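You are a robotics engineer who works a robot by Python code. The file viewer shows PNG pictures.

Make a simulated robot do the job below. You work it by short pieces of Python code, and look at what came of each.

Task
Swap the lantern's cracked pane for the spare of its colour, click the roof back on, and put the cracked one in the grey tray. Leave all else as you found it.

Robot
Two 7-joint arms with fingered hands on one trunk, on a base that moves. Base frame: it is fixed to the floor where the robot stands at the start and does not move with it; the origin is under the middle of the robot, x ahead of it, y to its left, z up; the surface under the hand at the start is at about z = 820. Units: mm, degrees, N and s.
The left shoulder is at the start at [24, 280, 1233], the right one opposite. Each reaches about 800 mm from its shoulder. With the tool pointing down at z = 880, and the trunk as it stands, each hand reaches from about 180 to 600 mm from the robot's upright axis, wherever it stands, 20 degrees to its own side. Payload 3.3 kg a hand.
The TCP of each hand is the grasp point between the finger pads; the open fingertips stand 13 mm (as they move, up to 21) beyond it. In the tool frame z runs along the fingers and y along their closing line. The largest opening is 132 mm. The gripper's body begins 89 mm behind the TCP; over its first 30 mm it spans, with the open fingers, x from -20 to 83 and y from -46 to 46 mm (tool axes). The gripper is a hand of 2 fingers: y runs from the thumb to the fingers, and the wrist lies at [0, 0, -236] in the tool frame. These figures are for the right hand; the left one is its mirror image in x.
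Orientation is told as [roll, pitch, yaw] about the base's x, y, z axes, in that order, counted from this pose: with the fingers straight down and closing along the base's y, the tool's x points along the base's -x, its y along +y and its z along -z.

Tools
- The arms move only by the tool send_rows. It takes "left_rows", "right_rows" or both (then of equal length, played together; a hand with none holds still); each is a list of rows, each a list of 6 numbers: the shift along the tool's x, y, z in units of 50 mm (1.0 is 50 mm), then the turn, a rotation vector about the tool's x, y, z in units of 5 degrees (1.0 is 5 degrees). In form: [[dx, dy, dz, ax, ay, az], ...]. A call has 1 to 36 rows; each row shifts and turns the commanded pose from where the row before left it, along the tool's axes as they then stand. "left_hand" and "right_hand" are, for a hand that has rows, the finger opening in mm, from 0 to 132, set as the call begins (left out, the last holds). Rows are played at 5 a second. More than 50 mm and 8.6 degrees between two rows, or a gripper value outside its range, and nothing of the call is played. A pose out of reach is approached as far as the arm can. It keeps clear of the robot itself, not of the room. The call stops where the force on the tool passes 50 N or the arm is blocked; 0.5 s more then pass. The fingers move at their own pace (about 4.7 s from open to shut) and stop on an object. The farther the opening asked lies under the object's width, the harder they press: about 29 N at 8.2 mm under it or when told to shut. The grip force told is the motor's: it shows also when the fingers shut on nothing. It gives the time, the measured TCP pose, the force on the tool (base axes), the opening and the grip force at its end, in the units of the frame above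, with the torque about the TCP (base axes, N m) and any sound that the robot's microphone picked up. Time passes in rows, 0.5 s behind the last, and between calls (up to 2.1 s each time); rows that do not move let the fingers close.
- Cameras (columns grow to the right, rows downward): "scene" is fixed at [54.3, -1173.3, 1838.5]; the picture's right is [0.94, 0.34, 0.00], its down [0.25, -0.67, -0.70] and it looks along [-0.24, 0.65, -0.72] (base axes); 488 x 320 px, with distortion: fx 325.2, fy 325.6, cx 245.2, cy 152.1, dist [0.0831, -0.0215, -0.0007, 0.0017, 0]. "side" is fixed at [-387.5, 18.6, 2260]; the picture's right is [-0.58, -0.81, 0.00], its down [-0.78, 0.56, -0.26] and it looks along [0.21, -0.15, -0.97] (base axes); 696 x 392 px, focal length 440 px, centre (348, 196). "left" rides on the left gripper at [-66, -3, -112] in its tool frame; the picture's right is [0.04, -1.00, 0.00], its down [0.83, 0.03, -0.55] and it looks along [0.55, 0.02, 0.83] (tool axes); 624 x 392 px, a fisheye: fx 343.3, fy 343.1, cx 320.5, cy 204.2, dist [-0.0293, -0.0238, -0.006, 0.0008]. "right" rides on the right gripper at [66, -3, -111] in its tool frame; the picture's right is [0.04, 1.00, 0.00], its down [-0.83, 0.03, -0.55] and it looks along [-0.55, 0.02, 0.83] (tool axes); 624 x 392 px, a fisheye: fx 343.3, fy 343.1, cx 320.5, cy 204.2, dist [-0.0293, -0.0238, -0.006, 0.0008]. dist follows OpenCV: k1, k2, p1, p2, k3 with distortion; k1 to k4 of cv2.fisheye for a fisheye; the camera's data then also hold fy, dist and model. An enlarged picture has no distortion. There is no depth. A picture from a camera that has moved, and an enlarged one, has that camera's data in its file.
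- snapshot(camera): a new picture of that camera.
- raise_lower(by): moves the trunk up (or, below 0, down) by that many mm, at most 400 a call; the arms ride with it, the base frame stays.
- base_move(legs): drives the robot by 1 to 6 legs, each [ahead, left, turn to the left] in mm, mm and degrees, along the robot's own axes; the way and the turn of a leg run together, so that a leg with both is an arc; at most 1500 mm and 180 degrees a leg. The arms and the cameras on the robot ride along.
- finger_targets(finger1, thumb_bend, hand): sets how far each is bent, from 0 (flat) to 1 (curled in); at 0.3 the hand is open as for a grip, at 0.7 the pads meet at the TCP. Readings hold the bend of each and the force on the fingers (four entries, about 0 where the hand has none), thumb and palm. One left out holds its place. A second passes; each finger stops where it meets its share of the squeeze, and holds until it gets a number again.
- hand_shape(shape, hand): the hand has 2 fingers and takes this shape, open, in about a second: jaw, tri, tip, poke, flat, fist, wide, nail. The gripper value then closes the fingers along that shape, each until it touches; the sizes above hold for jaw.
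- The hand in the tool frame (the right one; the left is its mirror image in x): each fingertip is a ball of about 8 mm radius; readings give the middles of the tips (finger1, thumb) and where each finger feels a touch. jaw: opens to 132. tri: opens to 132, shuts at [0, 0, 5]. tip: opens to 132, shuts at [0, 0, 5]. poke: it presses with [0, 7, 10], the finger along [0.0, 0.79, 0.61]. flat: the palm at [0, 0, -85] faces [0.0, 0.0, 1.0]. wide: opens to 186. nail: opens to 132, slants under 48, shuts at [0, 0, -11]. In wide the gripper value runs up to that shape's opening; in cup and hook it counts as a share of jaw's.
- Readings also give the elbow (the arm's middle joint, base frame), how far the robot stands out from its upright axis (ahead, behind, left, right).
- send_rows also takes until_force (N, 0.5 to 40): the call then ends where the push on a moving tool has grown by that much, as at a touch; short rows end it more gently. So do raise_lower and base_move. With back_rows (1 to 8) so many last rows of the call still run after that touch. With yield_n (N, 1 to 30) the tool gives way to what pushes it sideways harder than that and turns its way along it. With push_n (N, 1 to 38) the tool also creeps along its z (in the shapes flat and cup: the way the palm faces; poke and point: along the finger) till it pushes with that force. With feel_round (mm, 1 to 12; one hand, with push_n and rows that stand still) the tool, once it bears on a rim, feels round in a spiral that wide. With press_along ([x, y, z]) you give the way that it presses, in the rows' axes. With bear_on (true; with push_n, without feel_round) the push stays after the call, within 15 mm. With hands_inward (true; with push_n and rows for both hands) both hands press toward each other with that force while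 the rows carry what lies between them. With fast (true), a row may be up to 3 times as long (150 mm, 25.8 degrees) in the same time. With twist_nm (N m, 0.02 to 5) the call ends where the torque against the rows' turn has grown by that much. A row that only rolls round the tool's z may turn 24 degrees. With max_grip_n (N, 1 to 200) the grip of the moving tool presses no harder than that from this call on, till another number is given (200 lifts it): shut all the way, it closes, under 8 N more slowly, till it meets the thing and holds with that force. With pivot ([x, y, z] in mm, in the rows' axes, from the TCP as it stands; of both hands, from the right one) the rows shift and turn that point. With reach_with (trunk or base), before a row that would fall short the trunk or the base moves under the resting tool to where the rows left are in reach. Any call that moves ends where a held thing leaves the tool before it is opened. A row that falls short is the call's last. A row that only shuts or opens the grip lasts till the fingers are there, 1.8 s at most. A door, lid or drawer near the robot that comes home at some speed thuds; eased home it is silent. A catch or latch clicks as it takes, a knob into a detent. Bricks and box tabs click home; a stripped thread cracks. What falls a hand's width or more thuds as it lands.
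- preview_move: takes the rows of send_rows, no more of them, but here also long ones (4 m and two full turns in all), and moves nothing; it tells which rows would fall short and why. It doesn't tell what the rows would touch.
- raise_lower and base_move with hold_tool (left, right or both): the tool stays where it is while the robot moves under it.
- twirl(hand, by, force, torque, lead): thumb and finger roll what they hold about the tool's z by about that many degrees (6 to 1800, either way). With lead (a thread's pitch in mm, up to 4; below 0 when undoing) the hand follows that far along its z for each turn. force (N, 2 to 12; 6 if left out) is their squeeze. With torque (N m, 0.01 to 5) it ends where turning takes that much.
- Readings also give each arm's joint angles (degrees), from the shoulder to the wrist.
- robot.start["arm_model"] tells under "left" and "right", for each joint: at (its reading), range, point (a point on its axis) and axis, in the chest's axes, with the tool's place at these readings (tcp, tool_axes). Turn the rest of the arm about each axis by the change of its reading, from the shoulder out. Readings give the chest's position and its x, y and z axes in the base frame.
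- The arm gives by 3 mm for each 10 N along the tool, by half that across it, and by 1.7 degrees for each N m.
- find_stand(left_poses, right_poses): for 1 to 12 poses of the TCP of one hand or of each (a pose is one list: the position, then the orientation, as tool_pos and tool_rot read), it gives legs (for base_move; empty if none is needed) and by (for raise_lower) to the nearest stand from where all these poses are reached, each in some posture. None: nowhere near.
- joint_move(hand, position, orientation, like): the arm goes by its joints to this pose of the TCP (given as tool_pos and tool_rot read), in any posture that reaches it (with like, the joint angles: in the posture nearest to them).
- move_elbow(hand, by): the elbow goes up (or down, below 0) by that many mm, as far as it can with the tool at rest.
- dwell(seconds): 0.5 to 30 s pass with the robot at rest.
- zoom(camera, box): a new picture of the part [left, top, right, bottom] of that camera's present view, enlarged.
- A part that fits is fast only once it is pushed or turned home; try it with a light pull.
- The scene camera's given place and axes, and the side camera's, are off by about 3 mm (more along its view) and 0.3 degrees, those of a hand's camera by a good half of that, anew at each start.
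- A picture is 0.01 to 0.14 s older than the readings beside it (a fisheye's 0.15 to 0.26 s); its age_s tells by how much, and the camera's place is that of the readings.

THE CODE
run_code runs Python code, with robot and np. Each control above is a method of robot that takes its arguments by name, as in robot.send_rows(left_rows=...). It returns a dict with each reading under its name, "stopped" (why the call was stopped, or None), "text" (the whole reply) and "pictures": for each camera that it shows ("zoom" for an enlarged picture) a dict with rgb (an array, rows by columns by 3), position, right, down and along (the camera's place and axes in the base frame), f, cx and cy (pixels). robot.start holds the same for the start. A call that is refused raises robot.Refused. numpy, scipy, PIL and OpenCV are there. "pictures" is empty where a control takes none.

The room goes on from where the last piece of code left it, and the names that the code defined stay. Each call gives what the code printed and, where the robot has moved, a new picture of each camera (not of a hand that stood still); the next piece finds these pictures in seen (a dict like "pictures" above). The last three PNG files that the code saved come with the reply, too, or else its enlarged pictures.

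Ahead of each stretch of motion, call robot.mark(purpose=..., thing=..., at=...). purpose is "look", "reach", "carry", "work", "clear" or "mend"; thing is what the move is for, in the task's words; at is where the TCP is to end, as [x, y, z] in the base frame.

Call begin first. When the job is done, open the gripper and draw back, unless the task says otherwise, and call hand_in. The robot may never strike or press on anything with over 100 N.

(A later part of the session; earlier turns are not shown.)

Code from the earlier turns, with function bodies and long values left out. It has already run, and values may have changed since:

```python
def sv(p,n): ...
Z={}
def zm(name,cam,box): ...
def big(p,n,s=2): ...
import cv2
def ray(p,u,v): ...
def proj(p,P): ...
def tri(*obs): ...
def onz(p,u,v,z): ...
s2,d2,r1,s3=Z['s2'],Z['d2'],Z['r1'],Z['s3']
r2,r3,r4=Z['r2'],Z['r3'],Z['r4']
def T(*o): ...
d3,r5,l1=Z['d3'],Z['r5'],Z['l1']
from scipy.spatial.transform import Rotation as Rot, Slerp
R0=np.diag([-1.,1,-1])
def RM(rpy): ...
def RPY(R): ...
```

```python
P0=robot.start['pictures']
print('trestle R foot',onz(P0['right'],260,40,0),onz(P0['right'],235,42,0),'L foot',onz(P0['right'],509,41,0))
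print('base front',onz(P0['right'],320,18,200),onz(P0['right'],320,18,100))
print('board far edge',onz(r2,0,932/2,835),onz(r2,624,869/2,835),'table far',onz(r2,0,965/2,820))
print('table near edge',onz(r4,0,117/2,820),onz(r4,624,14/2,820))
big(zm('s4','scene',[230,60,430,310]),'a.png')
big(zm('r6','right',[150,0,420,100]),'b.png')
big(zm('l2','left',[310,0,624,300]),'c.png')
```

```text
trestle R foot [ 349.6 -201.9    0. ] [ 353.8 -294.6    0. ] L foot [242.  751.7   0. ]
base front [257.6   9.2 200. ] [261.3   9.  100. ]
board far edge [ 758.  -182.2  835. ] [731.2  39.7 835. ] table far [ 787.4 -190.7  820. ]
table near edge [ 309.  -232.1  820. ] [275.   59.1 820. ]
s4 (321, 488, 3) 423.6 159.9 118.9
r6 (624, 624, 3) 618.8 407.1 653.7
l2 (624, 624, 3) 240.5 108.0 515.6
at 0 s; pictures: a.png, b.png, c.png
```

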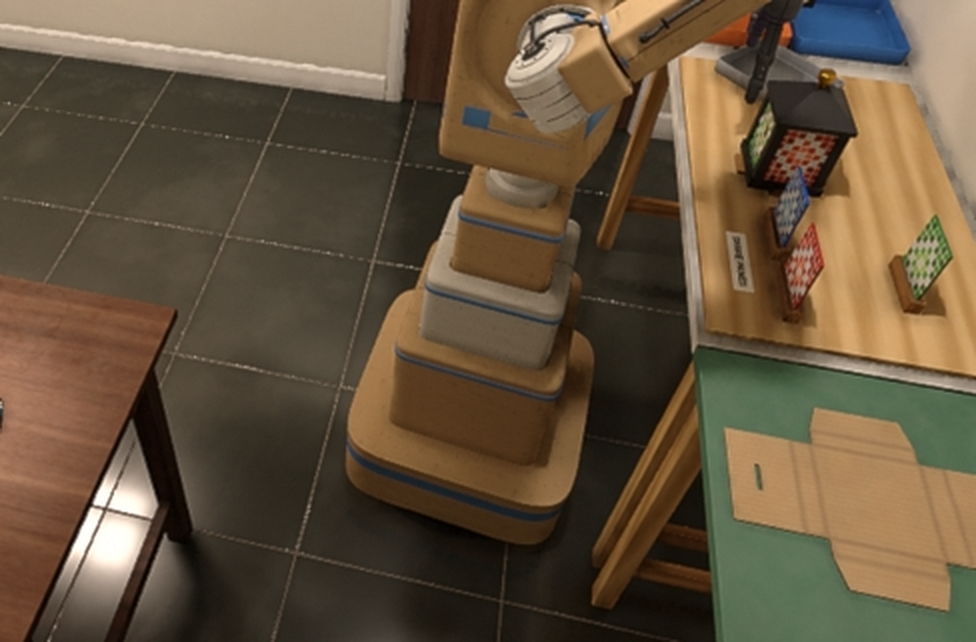

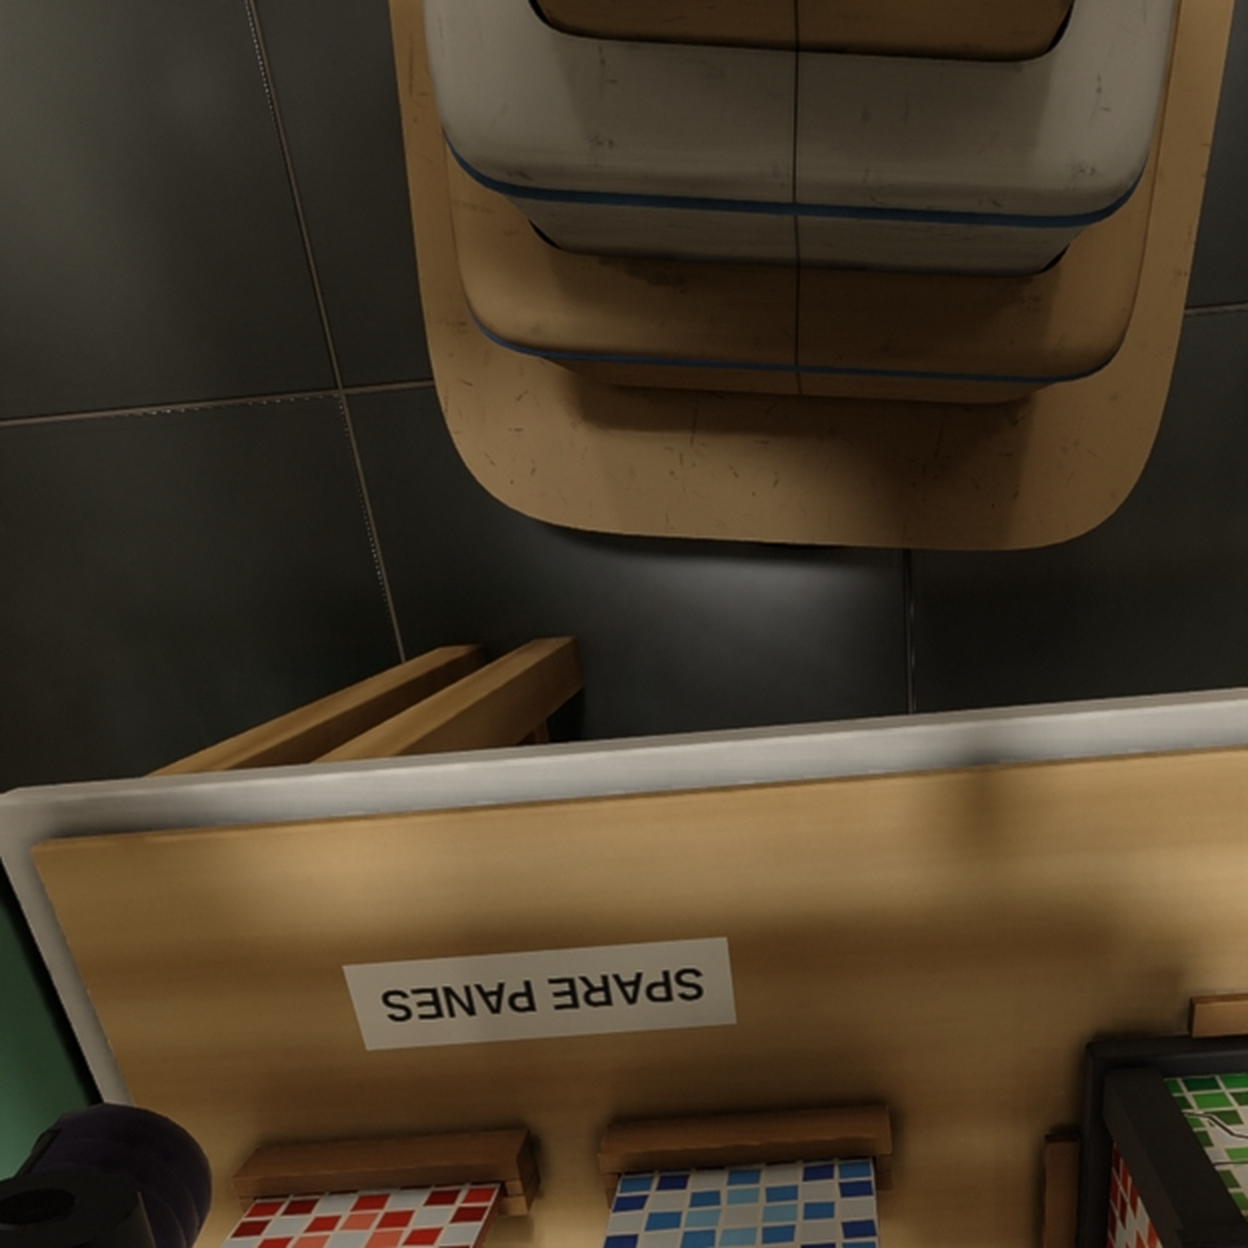

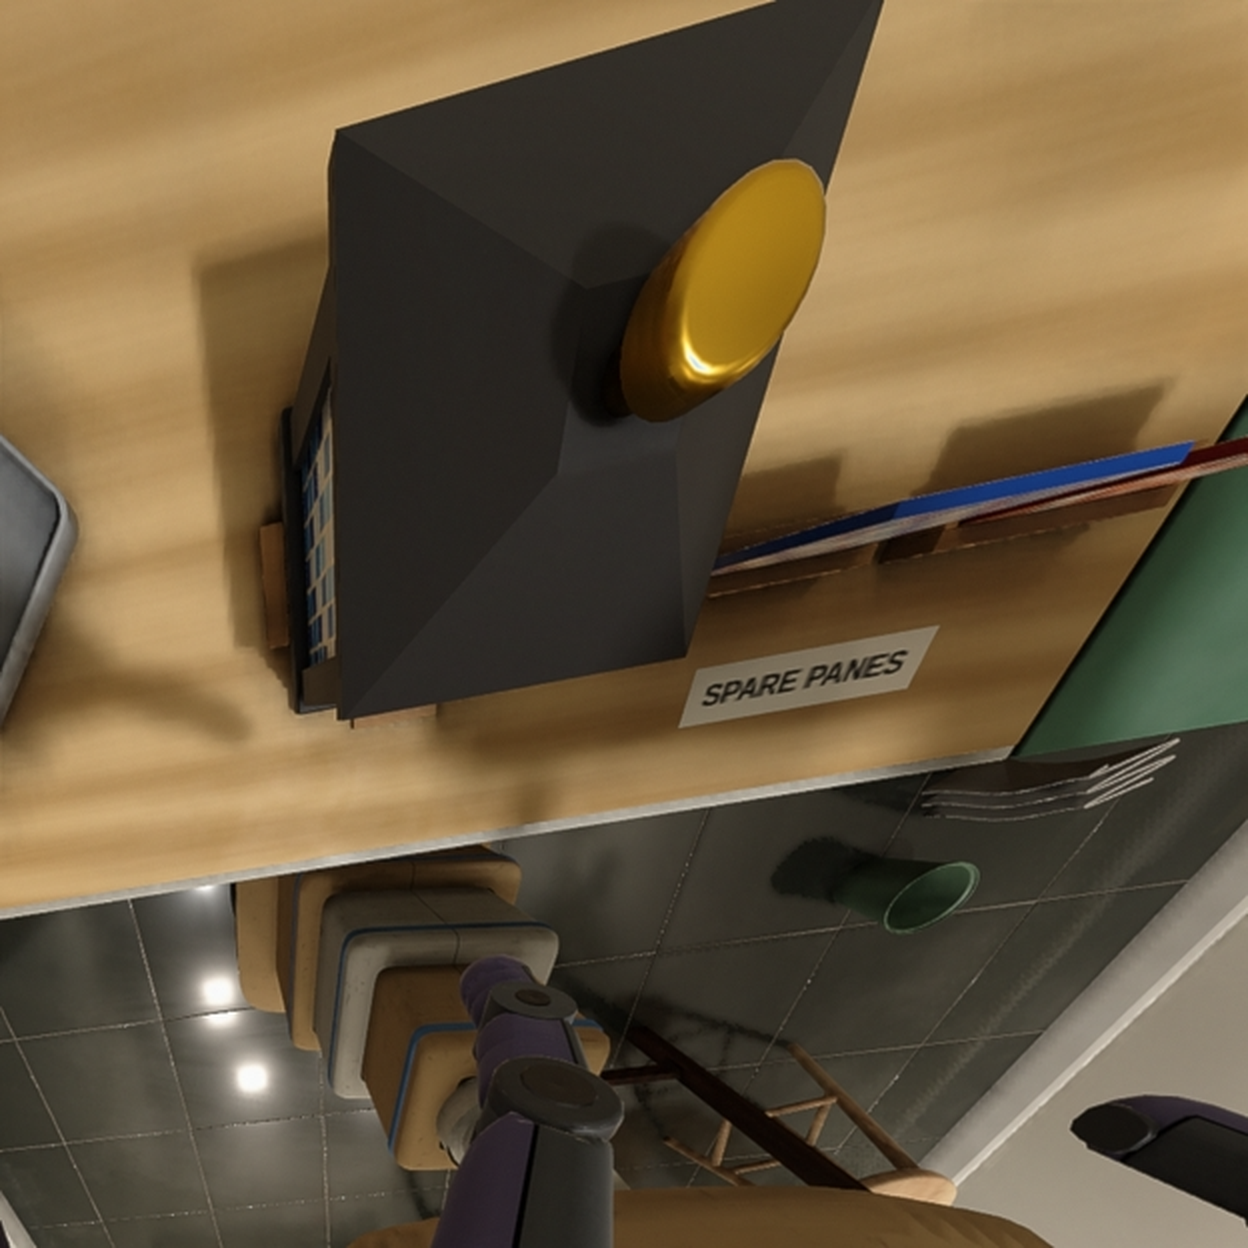

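```python
s4,r6,l2=Z['s4'],Z['r6'],Z['l2']
print('knob',T((l2,752,268),(s2,607,78),(d2,562,225)))
print('roof NL',T((l2,338,719),(s2,357,109),(r1,974,562)))
print('roof NR',T((l2,686,657),(s2,395,288),(r3,357,826)))
print('roof FL',T((l2,338,129),(d2,386,299)))
print('flat NL',T((l2,557,472),(d2,590,322)),'NR',T((l2,675,453),(d2,664,267),(s2,545,155)))
print('top box stripe FR',T((s4,561,240),(l2,600,1023)))
print('mid box stripe mid',T((r6,795,209),(l2,457,928)))
print('low box stripe mid',T((r6,797,370),(l2,425,858)))
print('base FR',onz(s4,540/2,543/2,20),onz(s4,348/2,470/2,20))
AM=robot.start['arm_model']
def fk(h,q):
    m=AM[h];R=np.eye(3);t=np.zeros(3);pts=[]
    for i in range(7):
        a=np.array(m['axis'][i]);a/=np.linalg.norm(a);p=np.array(m['point'][i])
        pts.append(R@p+t)
        th=np.radians(q[i]-m['at'][i]);K=np.array([[0,-a[2],a[1]],[a[2],0,-a[0]],[-a[1],a[0],0]])
        Ri=np.eye(3)+np.sin(th)*K+(1-np.cos(th))*K@K
        t=R@(p-Ri@p)+t;R=R@Ri
    return R@np.array(m['tcp'])+t,R@np.array(m['tool_axes']).T,pts
from scipy.optimize import least_squares
def ik(h,P,Rm,base=(0,0,0),dz=0,q0=None,n=4,margin=3):
    Rb=Rot.from_euler('z',base[2],degrees=True).as_matrix()
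    C=Rb@np.array(robot.start['chest axes']).T
    c=np.array([base[0],base[1],0])+Rb@np.array([8,3,1232.2+dz])
    Pl=C.T@(np.array(P,float)-c);Rl=C.T@Rm
    rg=np.array(AM[h]['range']);lo=rg[:,0]+margin;hi=rg[:,1]-margin
    def f(q):
        p,R,_=fk(h,q);return np.r_[p-Pl,300*Rot.from_matrix(R@Rl.T).as_rotvec()]
    best=None;rs=np.random.RandomState(0)
    for k in range(n):
        s=np.clip(np.array(q0 if q0 is not None else AM[h]['at'])+(rs.randn(7)*25 if k else 0),lo+.1,hi-.1)
        r=least_squares(f,s,bounds=(lo,hi),max_nfev=40)
        e=np.linalg.norm(r.fun)
        if best is None or e<best[0]:best=(e,r.x)
        if e<.5:break
    return round(best[0],1),best[1].round(0)
poses={'Rknob':('right',[429,179,1036],96.6),'RknobUp':('right',[429,179,1080],96.6),'Rspare':('right',[609,-53,938],96.6),'RspareUp':('right',[609,-53,975],96.6),
'RpaneUp':('right',[378,172,1090],96.6),'Rpane':('right',[378,172,955],96.6),'Rpark':('right',[530,20,900],96.6),'Rpark2':('right',[590,110,900],96.6),
'Lpane':('left',[378,172,955],96.6),'LpaneUp':('left',[378,172,1090],96.6),'Lknob':('left',[429,179,1070],96.6)}
for b,dz in [((110,150,6.6),0),((110,150,6.6),-60),((110,200,6.6),0),((120,120,15),0),((120,100,20),0)]:
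    print(b,dz)
    for k,(h,P,y) in poses.items(): print('  ',k,ik(h,P,RM([0,0,y]),b,dz,n=2))
```

```text
knob (array([ 428.1,  178.4, 1044.5]), [1.0, 2.0, 2.3])
roof NL (array([361.4, 231.2, 977.3]), [1.4, 2.7, 2.1])
roof NR (array([374.7, 109.4, 978.4]), [0.9, 2.5, 1.6])
roof FL (array([476. , 245.3, 985.4]), [0.5, 0.5])
flat NL (array([ 410.2,  191.5, 1018.1]), [0.7, 0.7]) NR (array([ 415.2,  162.9, 1016.2]), [2.0, 2.1, 3.2])
top box stripe FR (array([ 95.1, -88.1, 798.1]), [0.6, 0.6])
mid box stripe mid (array([135.9,  -0.8, 647.9]), [0.8, 0.8])
low box stripe mid (array([177.8,  -2.8, 505.6]), [5.3, 5.3])
base FR [ 229.9 -233.3   20. ] [-227. -211.   20.]
(110, 150, 6.6) 0
   Rknob (np.float64(0.0), array([ 125.,   -9., -106.,   94.,  -66.,   32.,   14.]))
   RknobUp (np.float64(0.0), array([ 128.,   -8., -101.,   90.,  -73.,   37.,   10.]))
   Rspare (np.float64(0.0), array([ 103.,   22., -114.,   71.,  -75.,   17.,  -41.]))
   RspareUp (np.float64(0.0), array([ 110.,   21., -119.,   73.,  -74.,   24.,  -39.]))
   RpaneUp (np.float64(0.0), array([130.,  -6., -94., 102., -73.,  37.,  22.]))
   Rpane (np.float64(0.9), array([ 111.,  -10., -104.,  105.,  -68.,   15.,   26.]))
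   Rpark (np.float64(0.0), array([  98.,   19., -108.,   92.,  -74.,    6.,  -17.]))
   Rpark2 (np.float64(0.0), array([ 102.,   -8., -129.,   56.,  -60.,   31.,  -21.]))
   Lpane (np.float64(4.1), array([103., -12., -95., 100., -80.,  10.,  22.]))
   LpaneUp (np.float64(0.0), array([126., -10., -89.,  95., -81.,  34.,  18.]))
   Lknob (np.float64(0.4), array([ 133.,  -12., -109.,   89.,  -61.,   41.,   15.]))
(110, 150, 6.6) -60
   Rknob (np.float64(0.0), array([ 131.,   -8., -102.,   88.,  -73.,   40.,    9.]))
   RknobUp (np.float64(8.9), array([ 138.,   -6., -101.,   87.,  -73.,   46.,    7.]))
   Rspare (np.float64(0.0), array([ 115.,   20., -122.,   74.,  -73.,   28.,  -38.]))
   RspareUp (np.float64(0.7), array([ 117.,   19., -119.,   70.,  -81.,   30.,  -43.]))
   RpaneUp (np.float64(1.6), array([142.,  -5., -96.,  96., -70.,  49.,  18.]))
   Rpane (np.float64(0.0), array([120.,  -8., -98., 106., -70.,  24.,  26.]))
   Rpark (np.float64(0.0), array([ 112.,   18., -116.,   97.,  -69.,   18.,  -12.]))
   Rpark2 (np.float64(0.0), array([ 104.,   -7., -114.,   50.,  -78.,   26.,  -33.]))
   Lpane (np.float64(0.8), array([113., -11., -91.,  99., -81.,  20.,  22.]))
   LpaneUp (np.float64(0.6), array([137., -10., -90.,  88., -81.,  46.,  12.]))
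   Lknob (np.float64(12.3), array([ 138.,   -9., -104.,   87.,  -67.,   47.,   11.]))
(110, 200, 6.6) 0
   Rknob (np.float64(0.0), array([116.,   2., -95., 103., -80.,  24.,  12.]))
   RknobUp (np.float64(0.0), array([127.,   2., -98., 102., -76.,  34.,  11.]))
   Rspare (np.float64(0.0), array([ 117.,   22., -143.,   81.,  -50.,   30.,  -32.]))
   RspareUp (np.float64(2.8), array([ 121.,   21., -144.,   80.,  -53.,   34.,  -33.]))
   RpaneUp (np.float64(0.0), array([126.,   4., -88., 113., -78.,  34.,  24.]))
   Rpane (np.float64(4.1), array([ 123.,   -4., -116.,  120.,  -50.,   14.,   32.]))
   Rpark (np.float64(0.3), array([ 118.,   16., -144.,  103.,  -40.,   16.,   -8.]))
   Rpark2 (np.float64(0.0), array([  97.,    4., -113.,   62.,  -73.,   16.,  -31.]))
   Lpane (np.float64(9.2), array([102., -20., -94.,  88., -81.,  11.,  19.]))
   LpaneUp (np.float64(0.1), array([135., -20., -97.,  85., -69.,  42.,  20.]))
   Lknob (np.float64(7.1), array([ 130.,  -20., -104.,   77.,  -69.,   41.,   11.]))
(120, 120, 15) 0
   Rknob (np.float64(0.0), array([ 123.,   -5., -103.,   98.,  -70.,   29.,   23.]))
   RknobUp (np.float64(0.0), array([ 132.,   -5., -104.,   96.,  -67.,   38.,   22.]))
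   Rspare (np.float64(3.4), array([ 105.,   35., -112.,   91.,  -75.,   11.,  -26.]))
   RspareUp (np.float64(2.8), array([ 126.,   24., -144.,   95.,  -50.,   29.,  -16.]))
   RpaneUp (np.float64(0.8), array([131.,  -4., -93., 105., -71.,  36.,  33.]))
   Rpane (np.float64(0.0), array([ 111.,   -9., -103.,  108.,  -69.,   14.,   36.]))
   Rpark (np.float64(0.0), array([  96.,   26., -105.,  104.,  -77.,    2.,   -4.]))
   Rpark2 (np.float64(0.0), array([ 100.,    4., -117.,   69.,  -68.,   17.,  -15.]))
   Lpane (np.float64(6.1), array([104., -13., -96., 100., -78.,  11.,  15.]))
   LpaneUp (np.float64(3.0), array([128., -11., -90.,  96., -77.,  35.,  12.]))
   Lknob (np.float64(2.6), array([ 132.,  -14., -107.,   87.,  -63.,   41.,    7.]))
(120, 100, 20) 0
   Rknob (np.float64(0.0), array([ 124.,   -4., -104.,   99.,  -68.,   30.,   28.]))
   RknobUp (np.float64(4.1), array([126.,  -4., -98.,  93., -78.,  35.,  22.]))
   Rspare (np.float64(3.4), array([ 106.,   40., -112.,   98.,  -76.,    9.,  -20.]))
   RspareUp (np.float64(2.0), array([ 112.,   39., -113.,   98.,  -78.,   15.,  -19.]))
   RpaneUp (np.float64(1.1), array([ 162.,  -14., -131.,  111.,   -8.,   46.,   57.]))
   Rpane (np.float64(2.6), array([ 110.,   -8., -103.,  107.,  -70.,   14.,   39.]))
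   Rpark (np.float64(0.0), array([  98.,   29., -107.,  109.,  -76.,    1.,    2.]))
   Rpark2 (np.float64(0.0), array([  98.,    9., -112.,   74.,  -72.,   13.,  -11.]))
   Lpane (np.float64(0.0), array([ 111.,  -16., -103.,   98.,  -69.,   16.,   11.]))
   LpaneUp (np.float64(5.0), array([131., -11., -94.,  96., -72.,  37.,   9.]))
   Lknob (np.float64(0.9), array([ 145.,  -20., -125.,   89.,  -30.,   51.,   18.]))
at 0 s; pictures: none, as the robot has not moved
```

```python
robot.mark(purpose='reach',thing="lantern's roof",at=[383,200,1131])
last=robot.base_move(legs=[[126,98,15]])
print(last['text'])
```

```text
time_s: 2.8
left_tool_pos: [329.2, 463.6, 1084.3]
left_tool_rot: [-0.2, 0.2, 15.1]
left_contact_force: [0.8, 0.6, -0.2]
left_wrist_torque: [0.02, -0.02, 0.0]
left_gripper_width: 131.9
left_finger_force: 0.1
left_shape: jaw
left_bend: [0.3, 0.3]
left_finger forces: [0.0, 0.0, 0.0, 0.0, 0.0, 0.1]
left_fingertips: [[-0.3, 73.7, 5.4], [-0.3, -75.1, 4.8]]
left_joint angles: [134.4, 44.4, -105.2, 128.5, -83.6, 33.7, -98.0]
left_elbow: [179.3, 612.5, 1383.1]
right_tool_pos: [384.3, 201.2, 1129.6]
right_tool_rot: [-0.2, 0.2, 15.1]
right_contact_force: [0.6, 0.7, 0.2]
right_wrist_torque: [0.03, -0.04, -0.01]
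right_gripper_width: 131.7
right_finger_force: 0.0
right_shape: jaw
right_bend: [0.3, 0.3]
right_finger forces: [0.0, 0.0, 0.1, 0.0, 0.0, 0.1]
right_fingertips: [[0.1, 73.9, 5.3], [0.4, -73.7, 5.1]]
right_joint angles: [141.3, -10.6, -100.9, 90.6, -66.0, 49.0, 107.1]
right_elbow: [364.3, -25.9, 1447.9]
trunk travel left (down, up): [-514.0, 247.0]
robot x, y, heading: [111.3, 112.8, 15.2]
stands out: [391.0, 310.0, 534.0, 338.0]
chest position: [118.7, 117.7, 1232.1]
chest axes: [[0.9655, 0.2597, -0.0201], [-0.2598, 0.9657, -0.0022], [0.0188, 0.0074, 0.9998]]
at 3 s; pictures: scene, right, left, side
```

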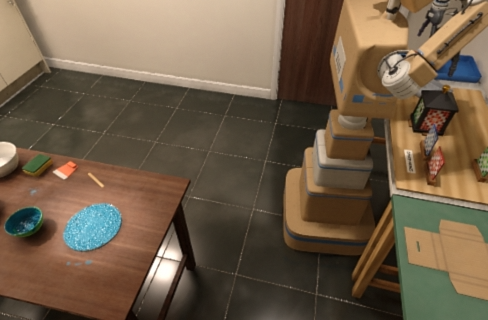

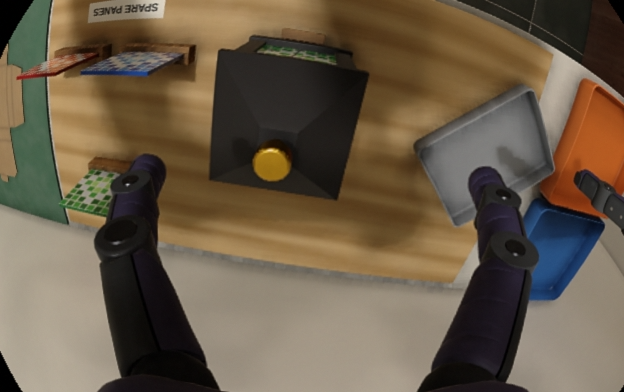

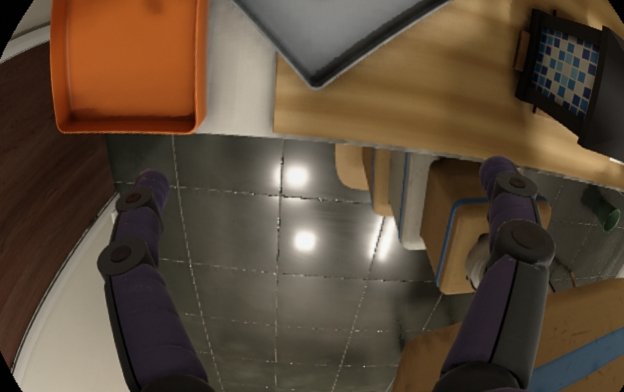

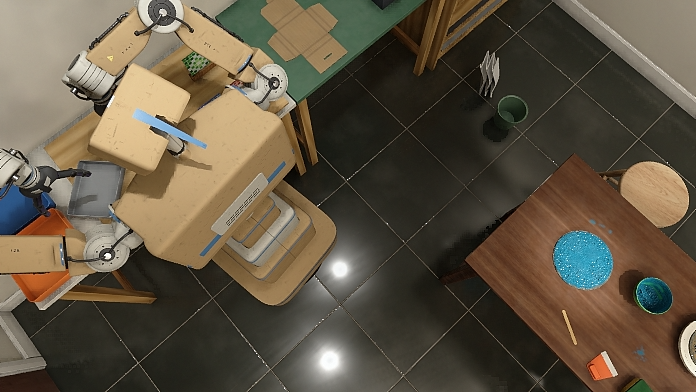

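```python
big(zm('r7','right',[200,20,380,210]),'a.png')
big(zm('l3','left',[505,0,624,160]),'b.png')
big(zm('r8','right',[405,75,565,235]),'c.png')
```

```text
r7 (624, 624, 3) 948.8 416.5 606.9
l3 (624, 624, 3) 312.2 -45.7 669.3
r8 (624, 624, 3) 864.8 -218.5 485.5
at 3 s; pictures: a.png, b.png, c.png
```

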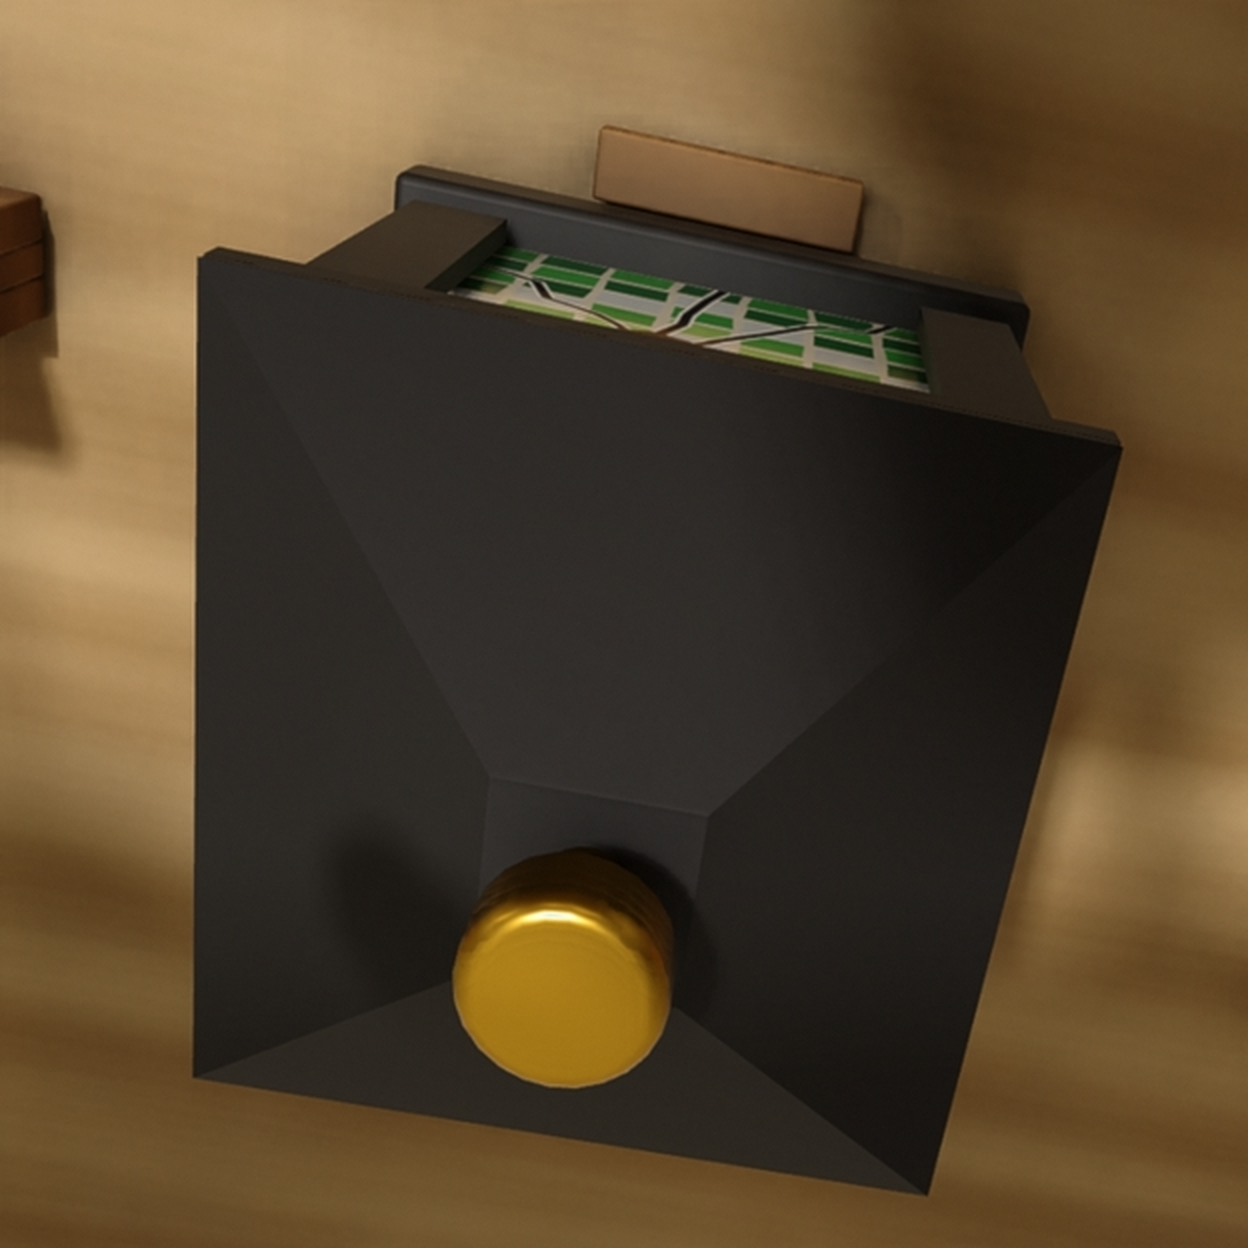

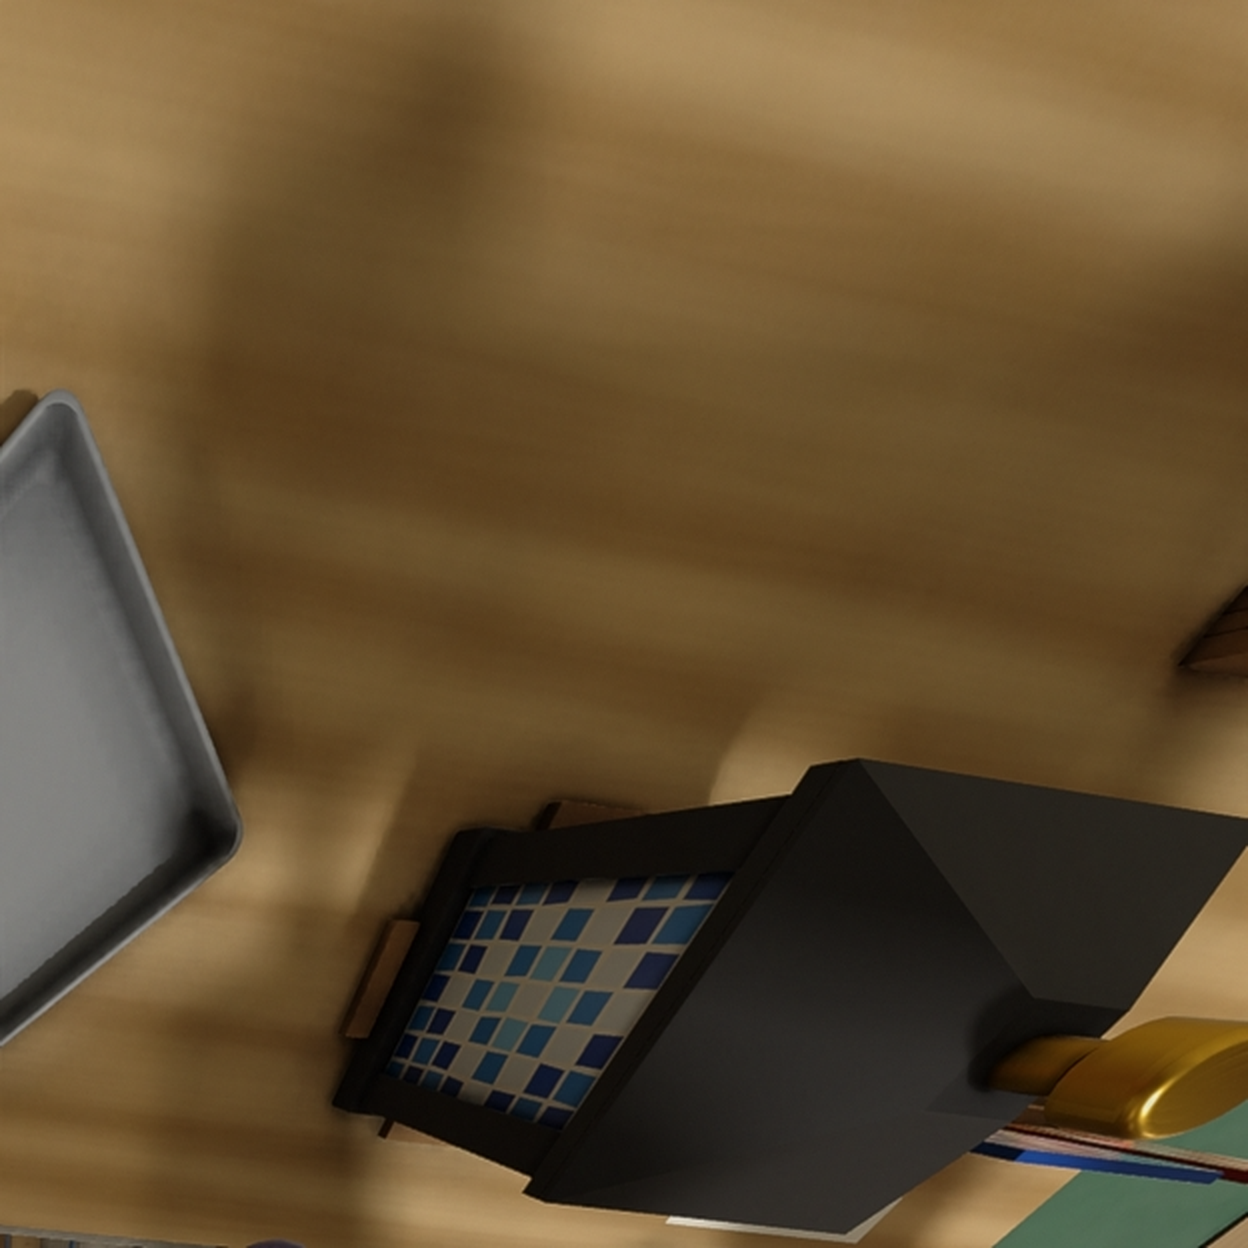

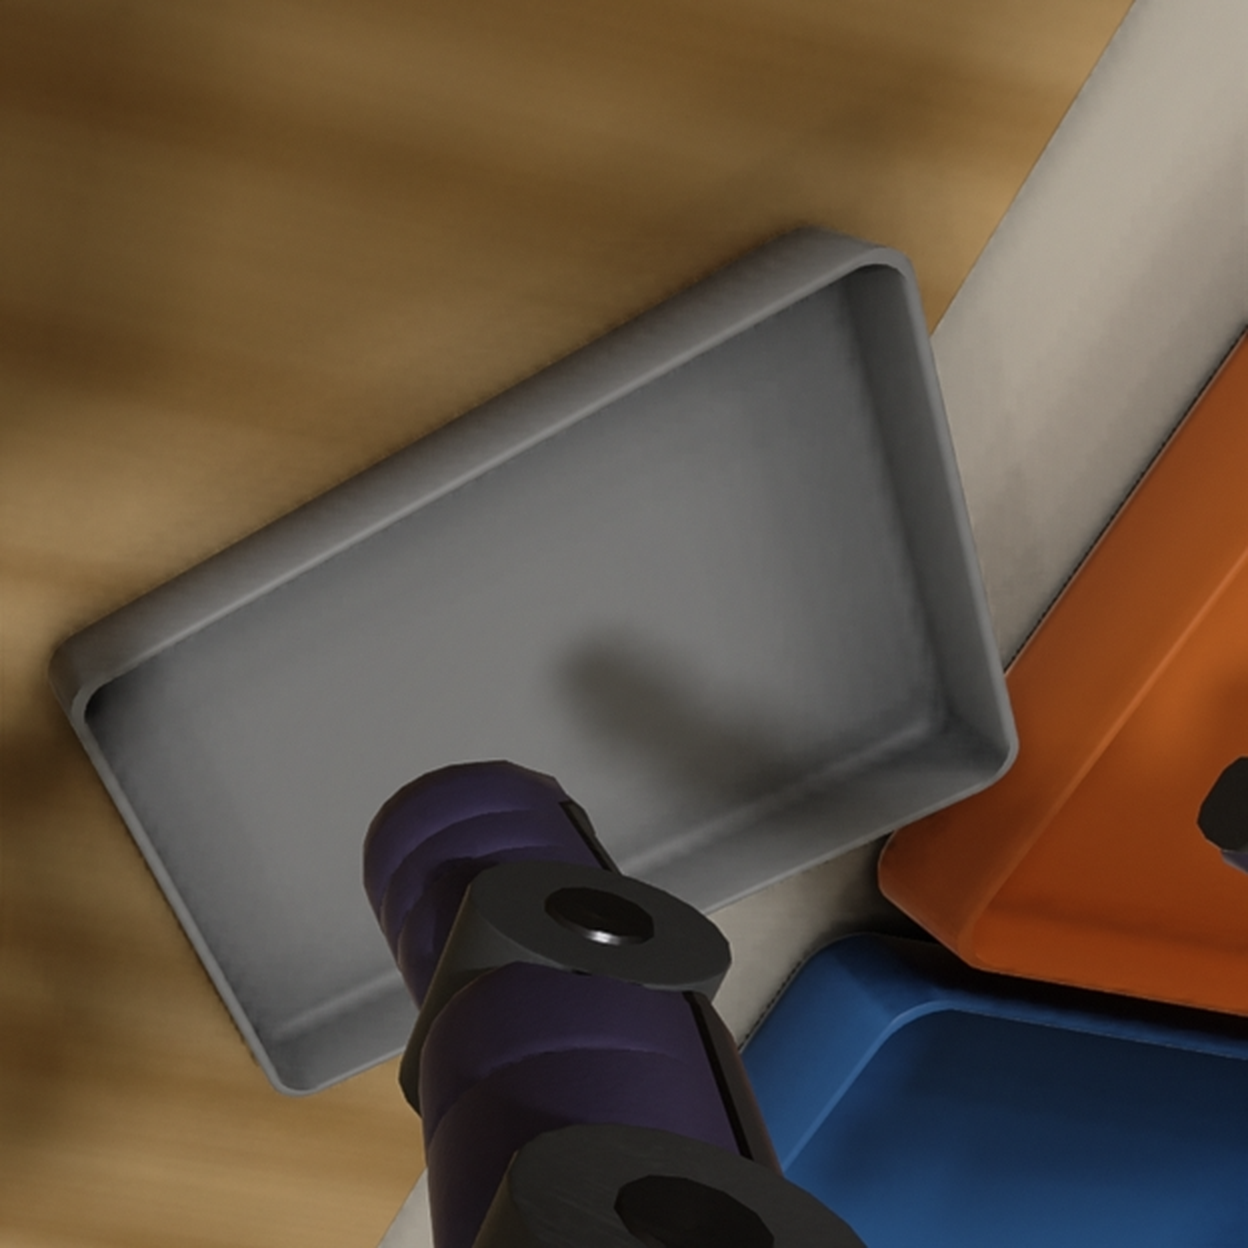

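```python
r7,l3,r8=Z['r7'],Z['l3'],Z['r8']
print('NR',T((r7,199,258),(r3,357,826)),'NL',T((r7,1122,448),(r1,974,562)),'FR',T((r7,193,1077),(r1,216,1088)),'FL',T((r7,928,1195),(l3,860,759)))
c=np.array([onz(r7,u/2,v/2,978) for u,v in [(199,258),(1122,448),(928,1195),(193,1077)]]);print(c,c.mean(0))
for i in range(4):
    d=c[(i+1)%4]-c[i];print(np.linalg.norm(d).round(1),np.degrees(np.arctan2(d[1],d[0])).round(2))
print('knob',T((r7,561,1000),(l2,752,268)),T((r7,561,1000),(s2,607,78)))
print('pane foot',T((r7,506,248),(r3,300,425)),T((r7,920,329),(r3,846,390)))
def pose(h,r=None):
    r=r or last
    return np.array(r[h+'_tool_pos'],float),RM(r[h+'_tool_rot'])
def rows_from(start,poses):
    p,R=start;rows=[]
    for q,Q in poses:
        rows.append(list(R.T@(q-p)/50)+list(np.degrees(Rot.from_matrix(R.T@Q).as_rotvec())/5));p,R=q,Q
    return [[float(x) for x in r] for r in rows]
from scipy.interpolate import PchipInterpolator
def path(start,wps,n,ease=True):
    # smooth path through waypoints (pos,R); n rows
    P=[start[0]]+[np.array(w[0],float) for w in wps];Rs=[start[1]]+[w[1] for w in wps]
    L=[0]
    for i in range(1,len(P)):
        L.append(L[-1]+max(np.linalg.norm(P[i]-P[i-1]),np.degrees(Rot.from_matrix(Rs[i-1].T@Rs[i]).magnitude())*3,1e-3))
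    L=np.array(L);f=PchipInterpolator(L,np.array(P));sl=Slerp(L,Rot.from_matrix(np.array(Rs)))
    w=np.ones(n)
    if ease and n>=4: w[0]=w[-1]=.5
    s=np.minimum(np.cumsum(w)/w.sum()*L[-1],L[-1])
    return [(f(x),sl(x).as_matrix()) for x in s]
def mk(h,wps,n,start=None,ease=True):
    st=start or pose(h);return rows_from(st,path(st,wps,n,ease))
def show(r,hs=('left','right')):
    print('t',r.get('time_s'),'stopped',r['stopped'])
    for h in hs: print(h,*[f"{k}={r[h+'_'+k]}" for k in ['tool_pos','tool_rot','contact_force','wrist_torque','gripper_width','finger_force','fingertips','joint angles'] if h+'_'+k in r])
    for k in r:
        if k not in robot.start: print('  ',k,':',r[k])
YAW=96.6;RD=RM([0,0,YAW])
rr=mk('right',[([428.5,178,1078],RD)],12)
print(robot.preview_move(right_rows=rr)['text'])
```

```text
NR (array([378.5, 112.4, 968.6]), [0.1, 0.1]) NL (array([363.8, 234.9, 969.8]), [0.0, 0.0]) FR (array([501.8, 126.3, 968. ]), [0.4, 0.4]) FL (array([480.8, 246.8, 979.5]), [0.9, 0.9])
[[376.4 114.8 978. ]
 [362.6 233.3 978. ]
 [480.7 247.2 978. ]
 [494.8 128.5 978. ]] [428.625 180.95  978.   ]
119.3 96.64
118.9 6.71
119.5 -83.23
119.2 -173.4
knob (array([ 425.4,  181.3, 1050.5]), [0.3, 0.3]) (array([ 430.2,  181.4, 1042.7]), [0.8, 0.8])
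pane foot (array([384.2, 135.8, 843.8]), [0.4, 0.4]) (array([374.6, 214.1, 844.3]), [0.4, 0.4])
every row is in reach
right fingertips at the last pose, as now bent (base frame): [[353.0, 167.0, 1074.0], [500.0, 184.0, 1075.0]]
at 3 s; pictures: scene, side
```

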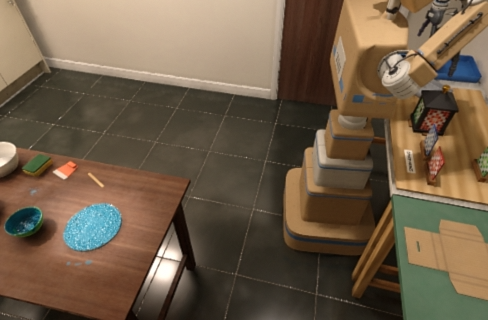

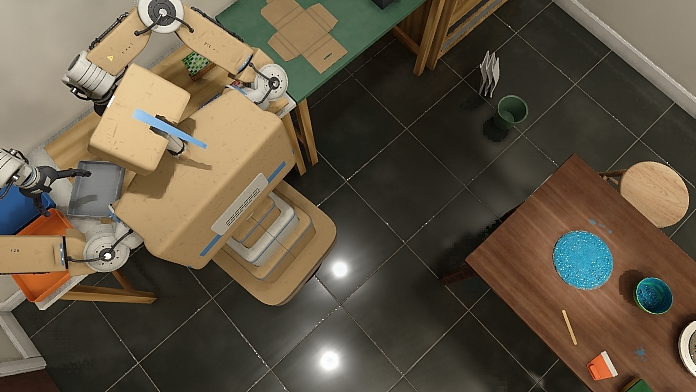

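```python
rr=mk('right',[([429,180,1078],RD)],14)
ll=mk('left',[([350,380,1050],RD)],14)
pv=robot.preview_move(right_rows=rr,left_rows=ll)['text'];print(pv)
if 'short' not in pv:
    robot.mark(purpose='reach',thing="lantern's roof",at=[429,180,1037])
    last=robot.send_rows(right_rows=rr,left_rows=ll,right_hand=48,left_hand=90);show(last)
```

```text
every row is in reach
left fingertips at the last pose, as now bent (base frame): [[275.0, 370.0, 1046.0], [423.0, 387.0, 1046.0]]
right fingertips at the last pose, as now bent (base frame): [[354.0, 169.0, 1074.0], [501.0, 186.0, 1074.0]]
t 6.8 stopped None
left tool_pos=[348.5, 379.4, 1050.7] tool_rot=[0.3, -0.1, 96.7] contact_force=[0.3, 0.1, -0.6] wrist_torque=[-0.02, -0.01, -0.02] gripper_width=87.7 finger_force=0.0 fingertips=[[-0.1, 53.5, 5.5], [-0.7, -54.5, 4.2]] joint angles=[132.0, 27.4, -109.2, 128.6, -67.9, 28.8, 2.1]
right tool_pos=[427.5, 178.0, 1078.9] tool_rot=[0.1, -0.3, 96.4] contact_force=[1.1, -0.5, 0.0] wrist_torque=[-0.01, 0.03, -0.02] gripper_width=47.7 finger_force=0.1 fingertips=[[0.2, 31.4, 5.3], [0.4, -32.8, 4.4]] joint angles=[142.0, -8.0, -118.0, 98.2, -45.2, 44.7, 30.6]
   left joints allow a turn about the tool's z of : [170.0, -170.0]
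   right joints allow a turn about the tool's z of : [150.0, -160.0]
at 7 s; pictures: scene, right, left, side
```

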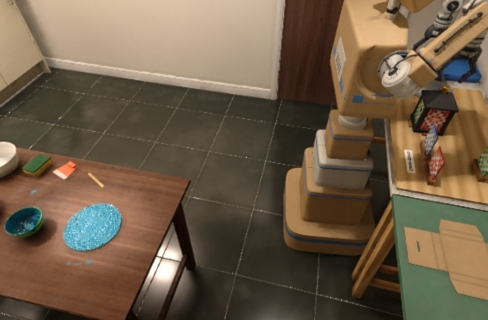

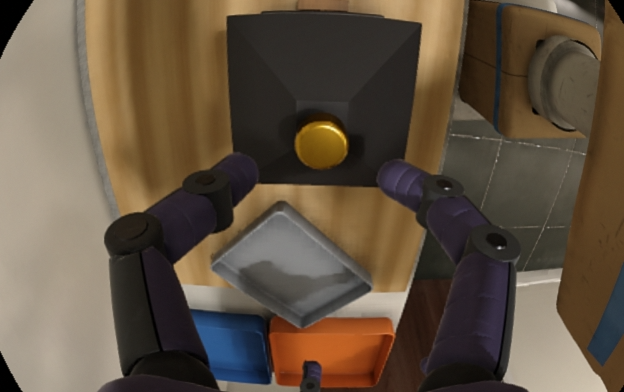

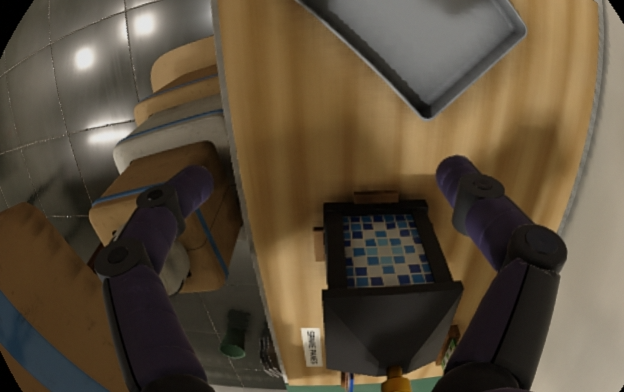

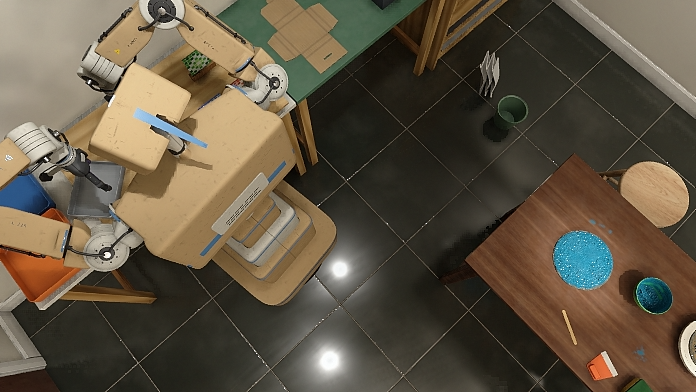

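```python
big(zm('r9','right',[215,0,430,200]),'a.png')
big(zm('l4','left',[300,180,490,392]),'b.png')
big(zm('l5','left',[330,330,470,392]),'c.png')
for n in ['r9','l4']: print(Z[n]['position'],Z[n]['along'])
print(seen['right']['position'],seen['left']['position'])
print(robot.snapshot(camera='right')['text'])
```

```text
r9 (624, 624, 3) 818.2 305.5 613.8
l4 (624, 624, 3) 801.8 85.4 62.2
l5 (624, 624, 3) 1219.8 -35.6 -338.0
[ 437.9  111.8 1190.8] [-0.0845  0.5479 -0.8323]
[ 343.9  442.8 1161.6] [ 0.037  -0.5498 -0.8344]
[ 437.9  111.8 1190.8] [ 343.9  442.8 1161.6]
taken
at 7 s; pictures: a.png, b.png, c.png
```

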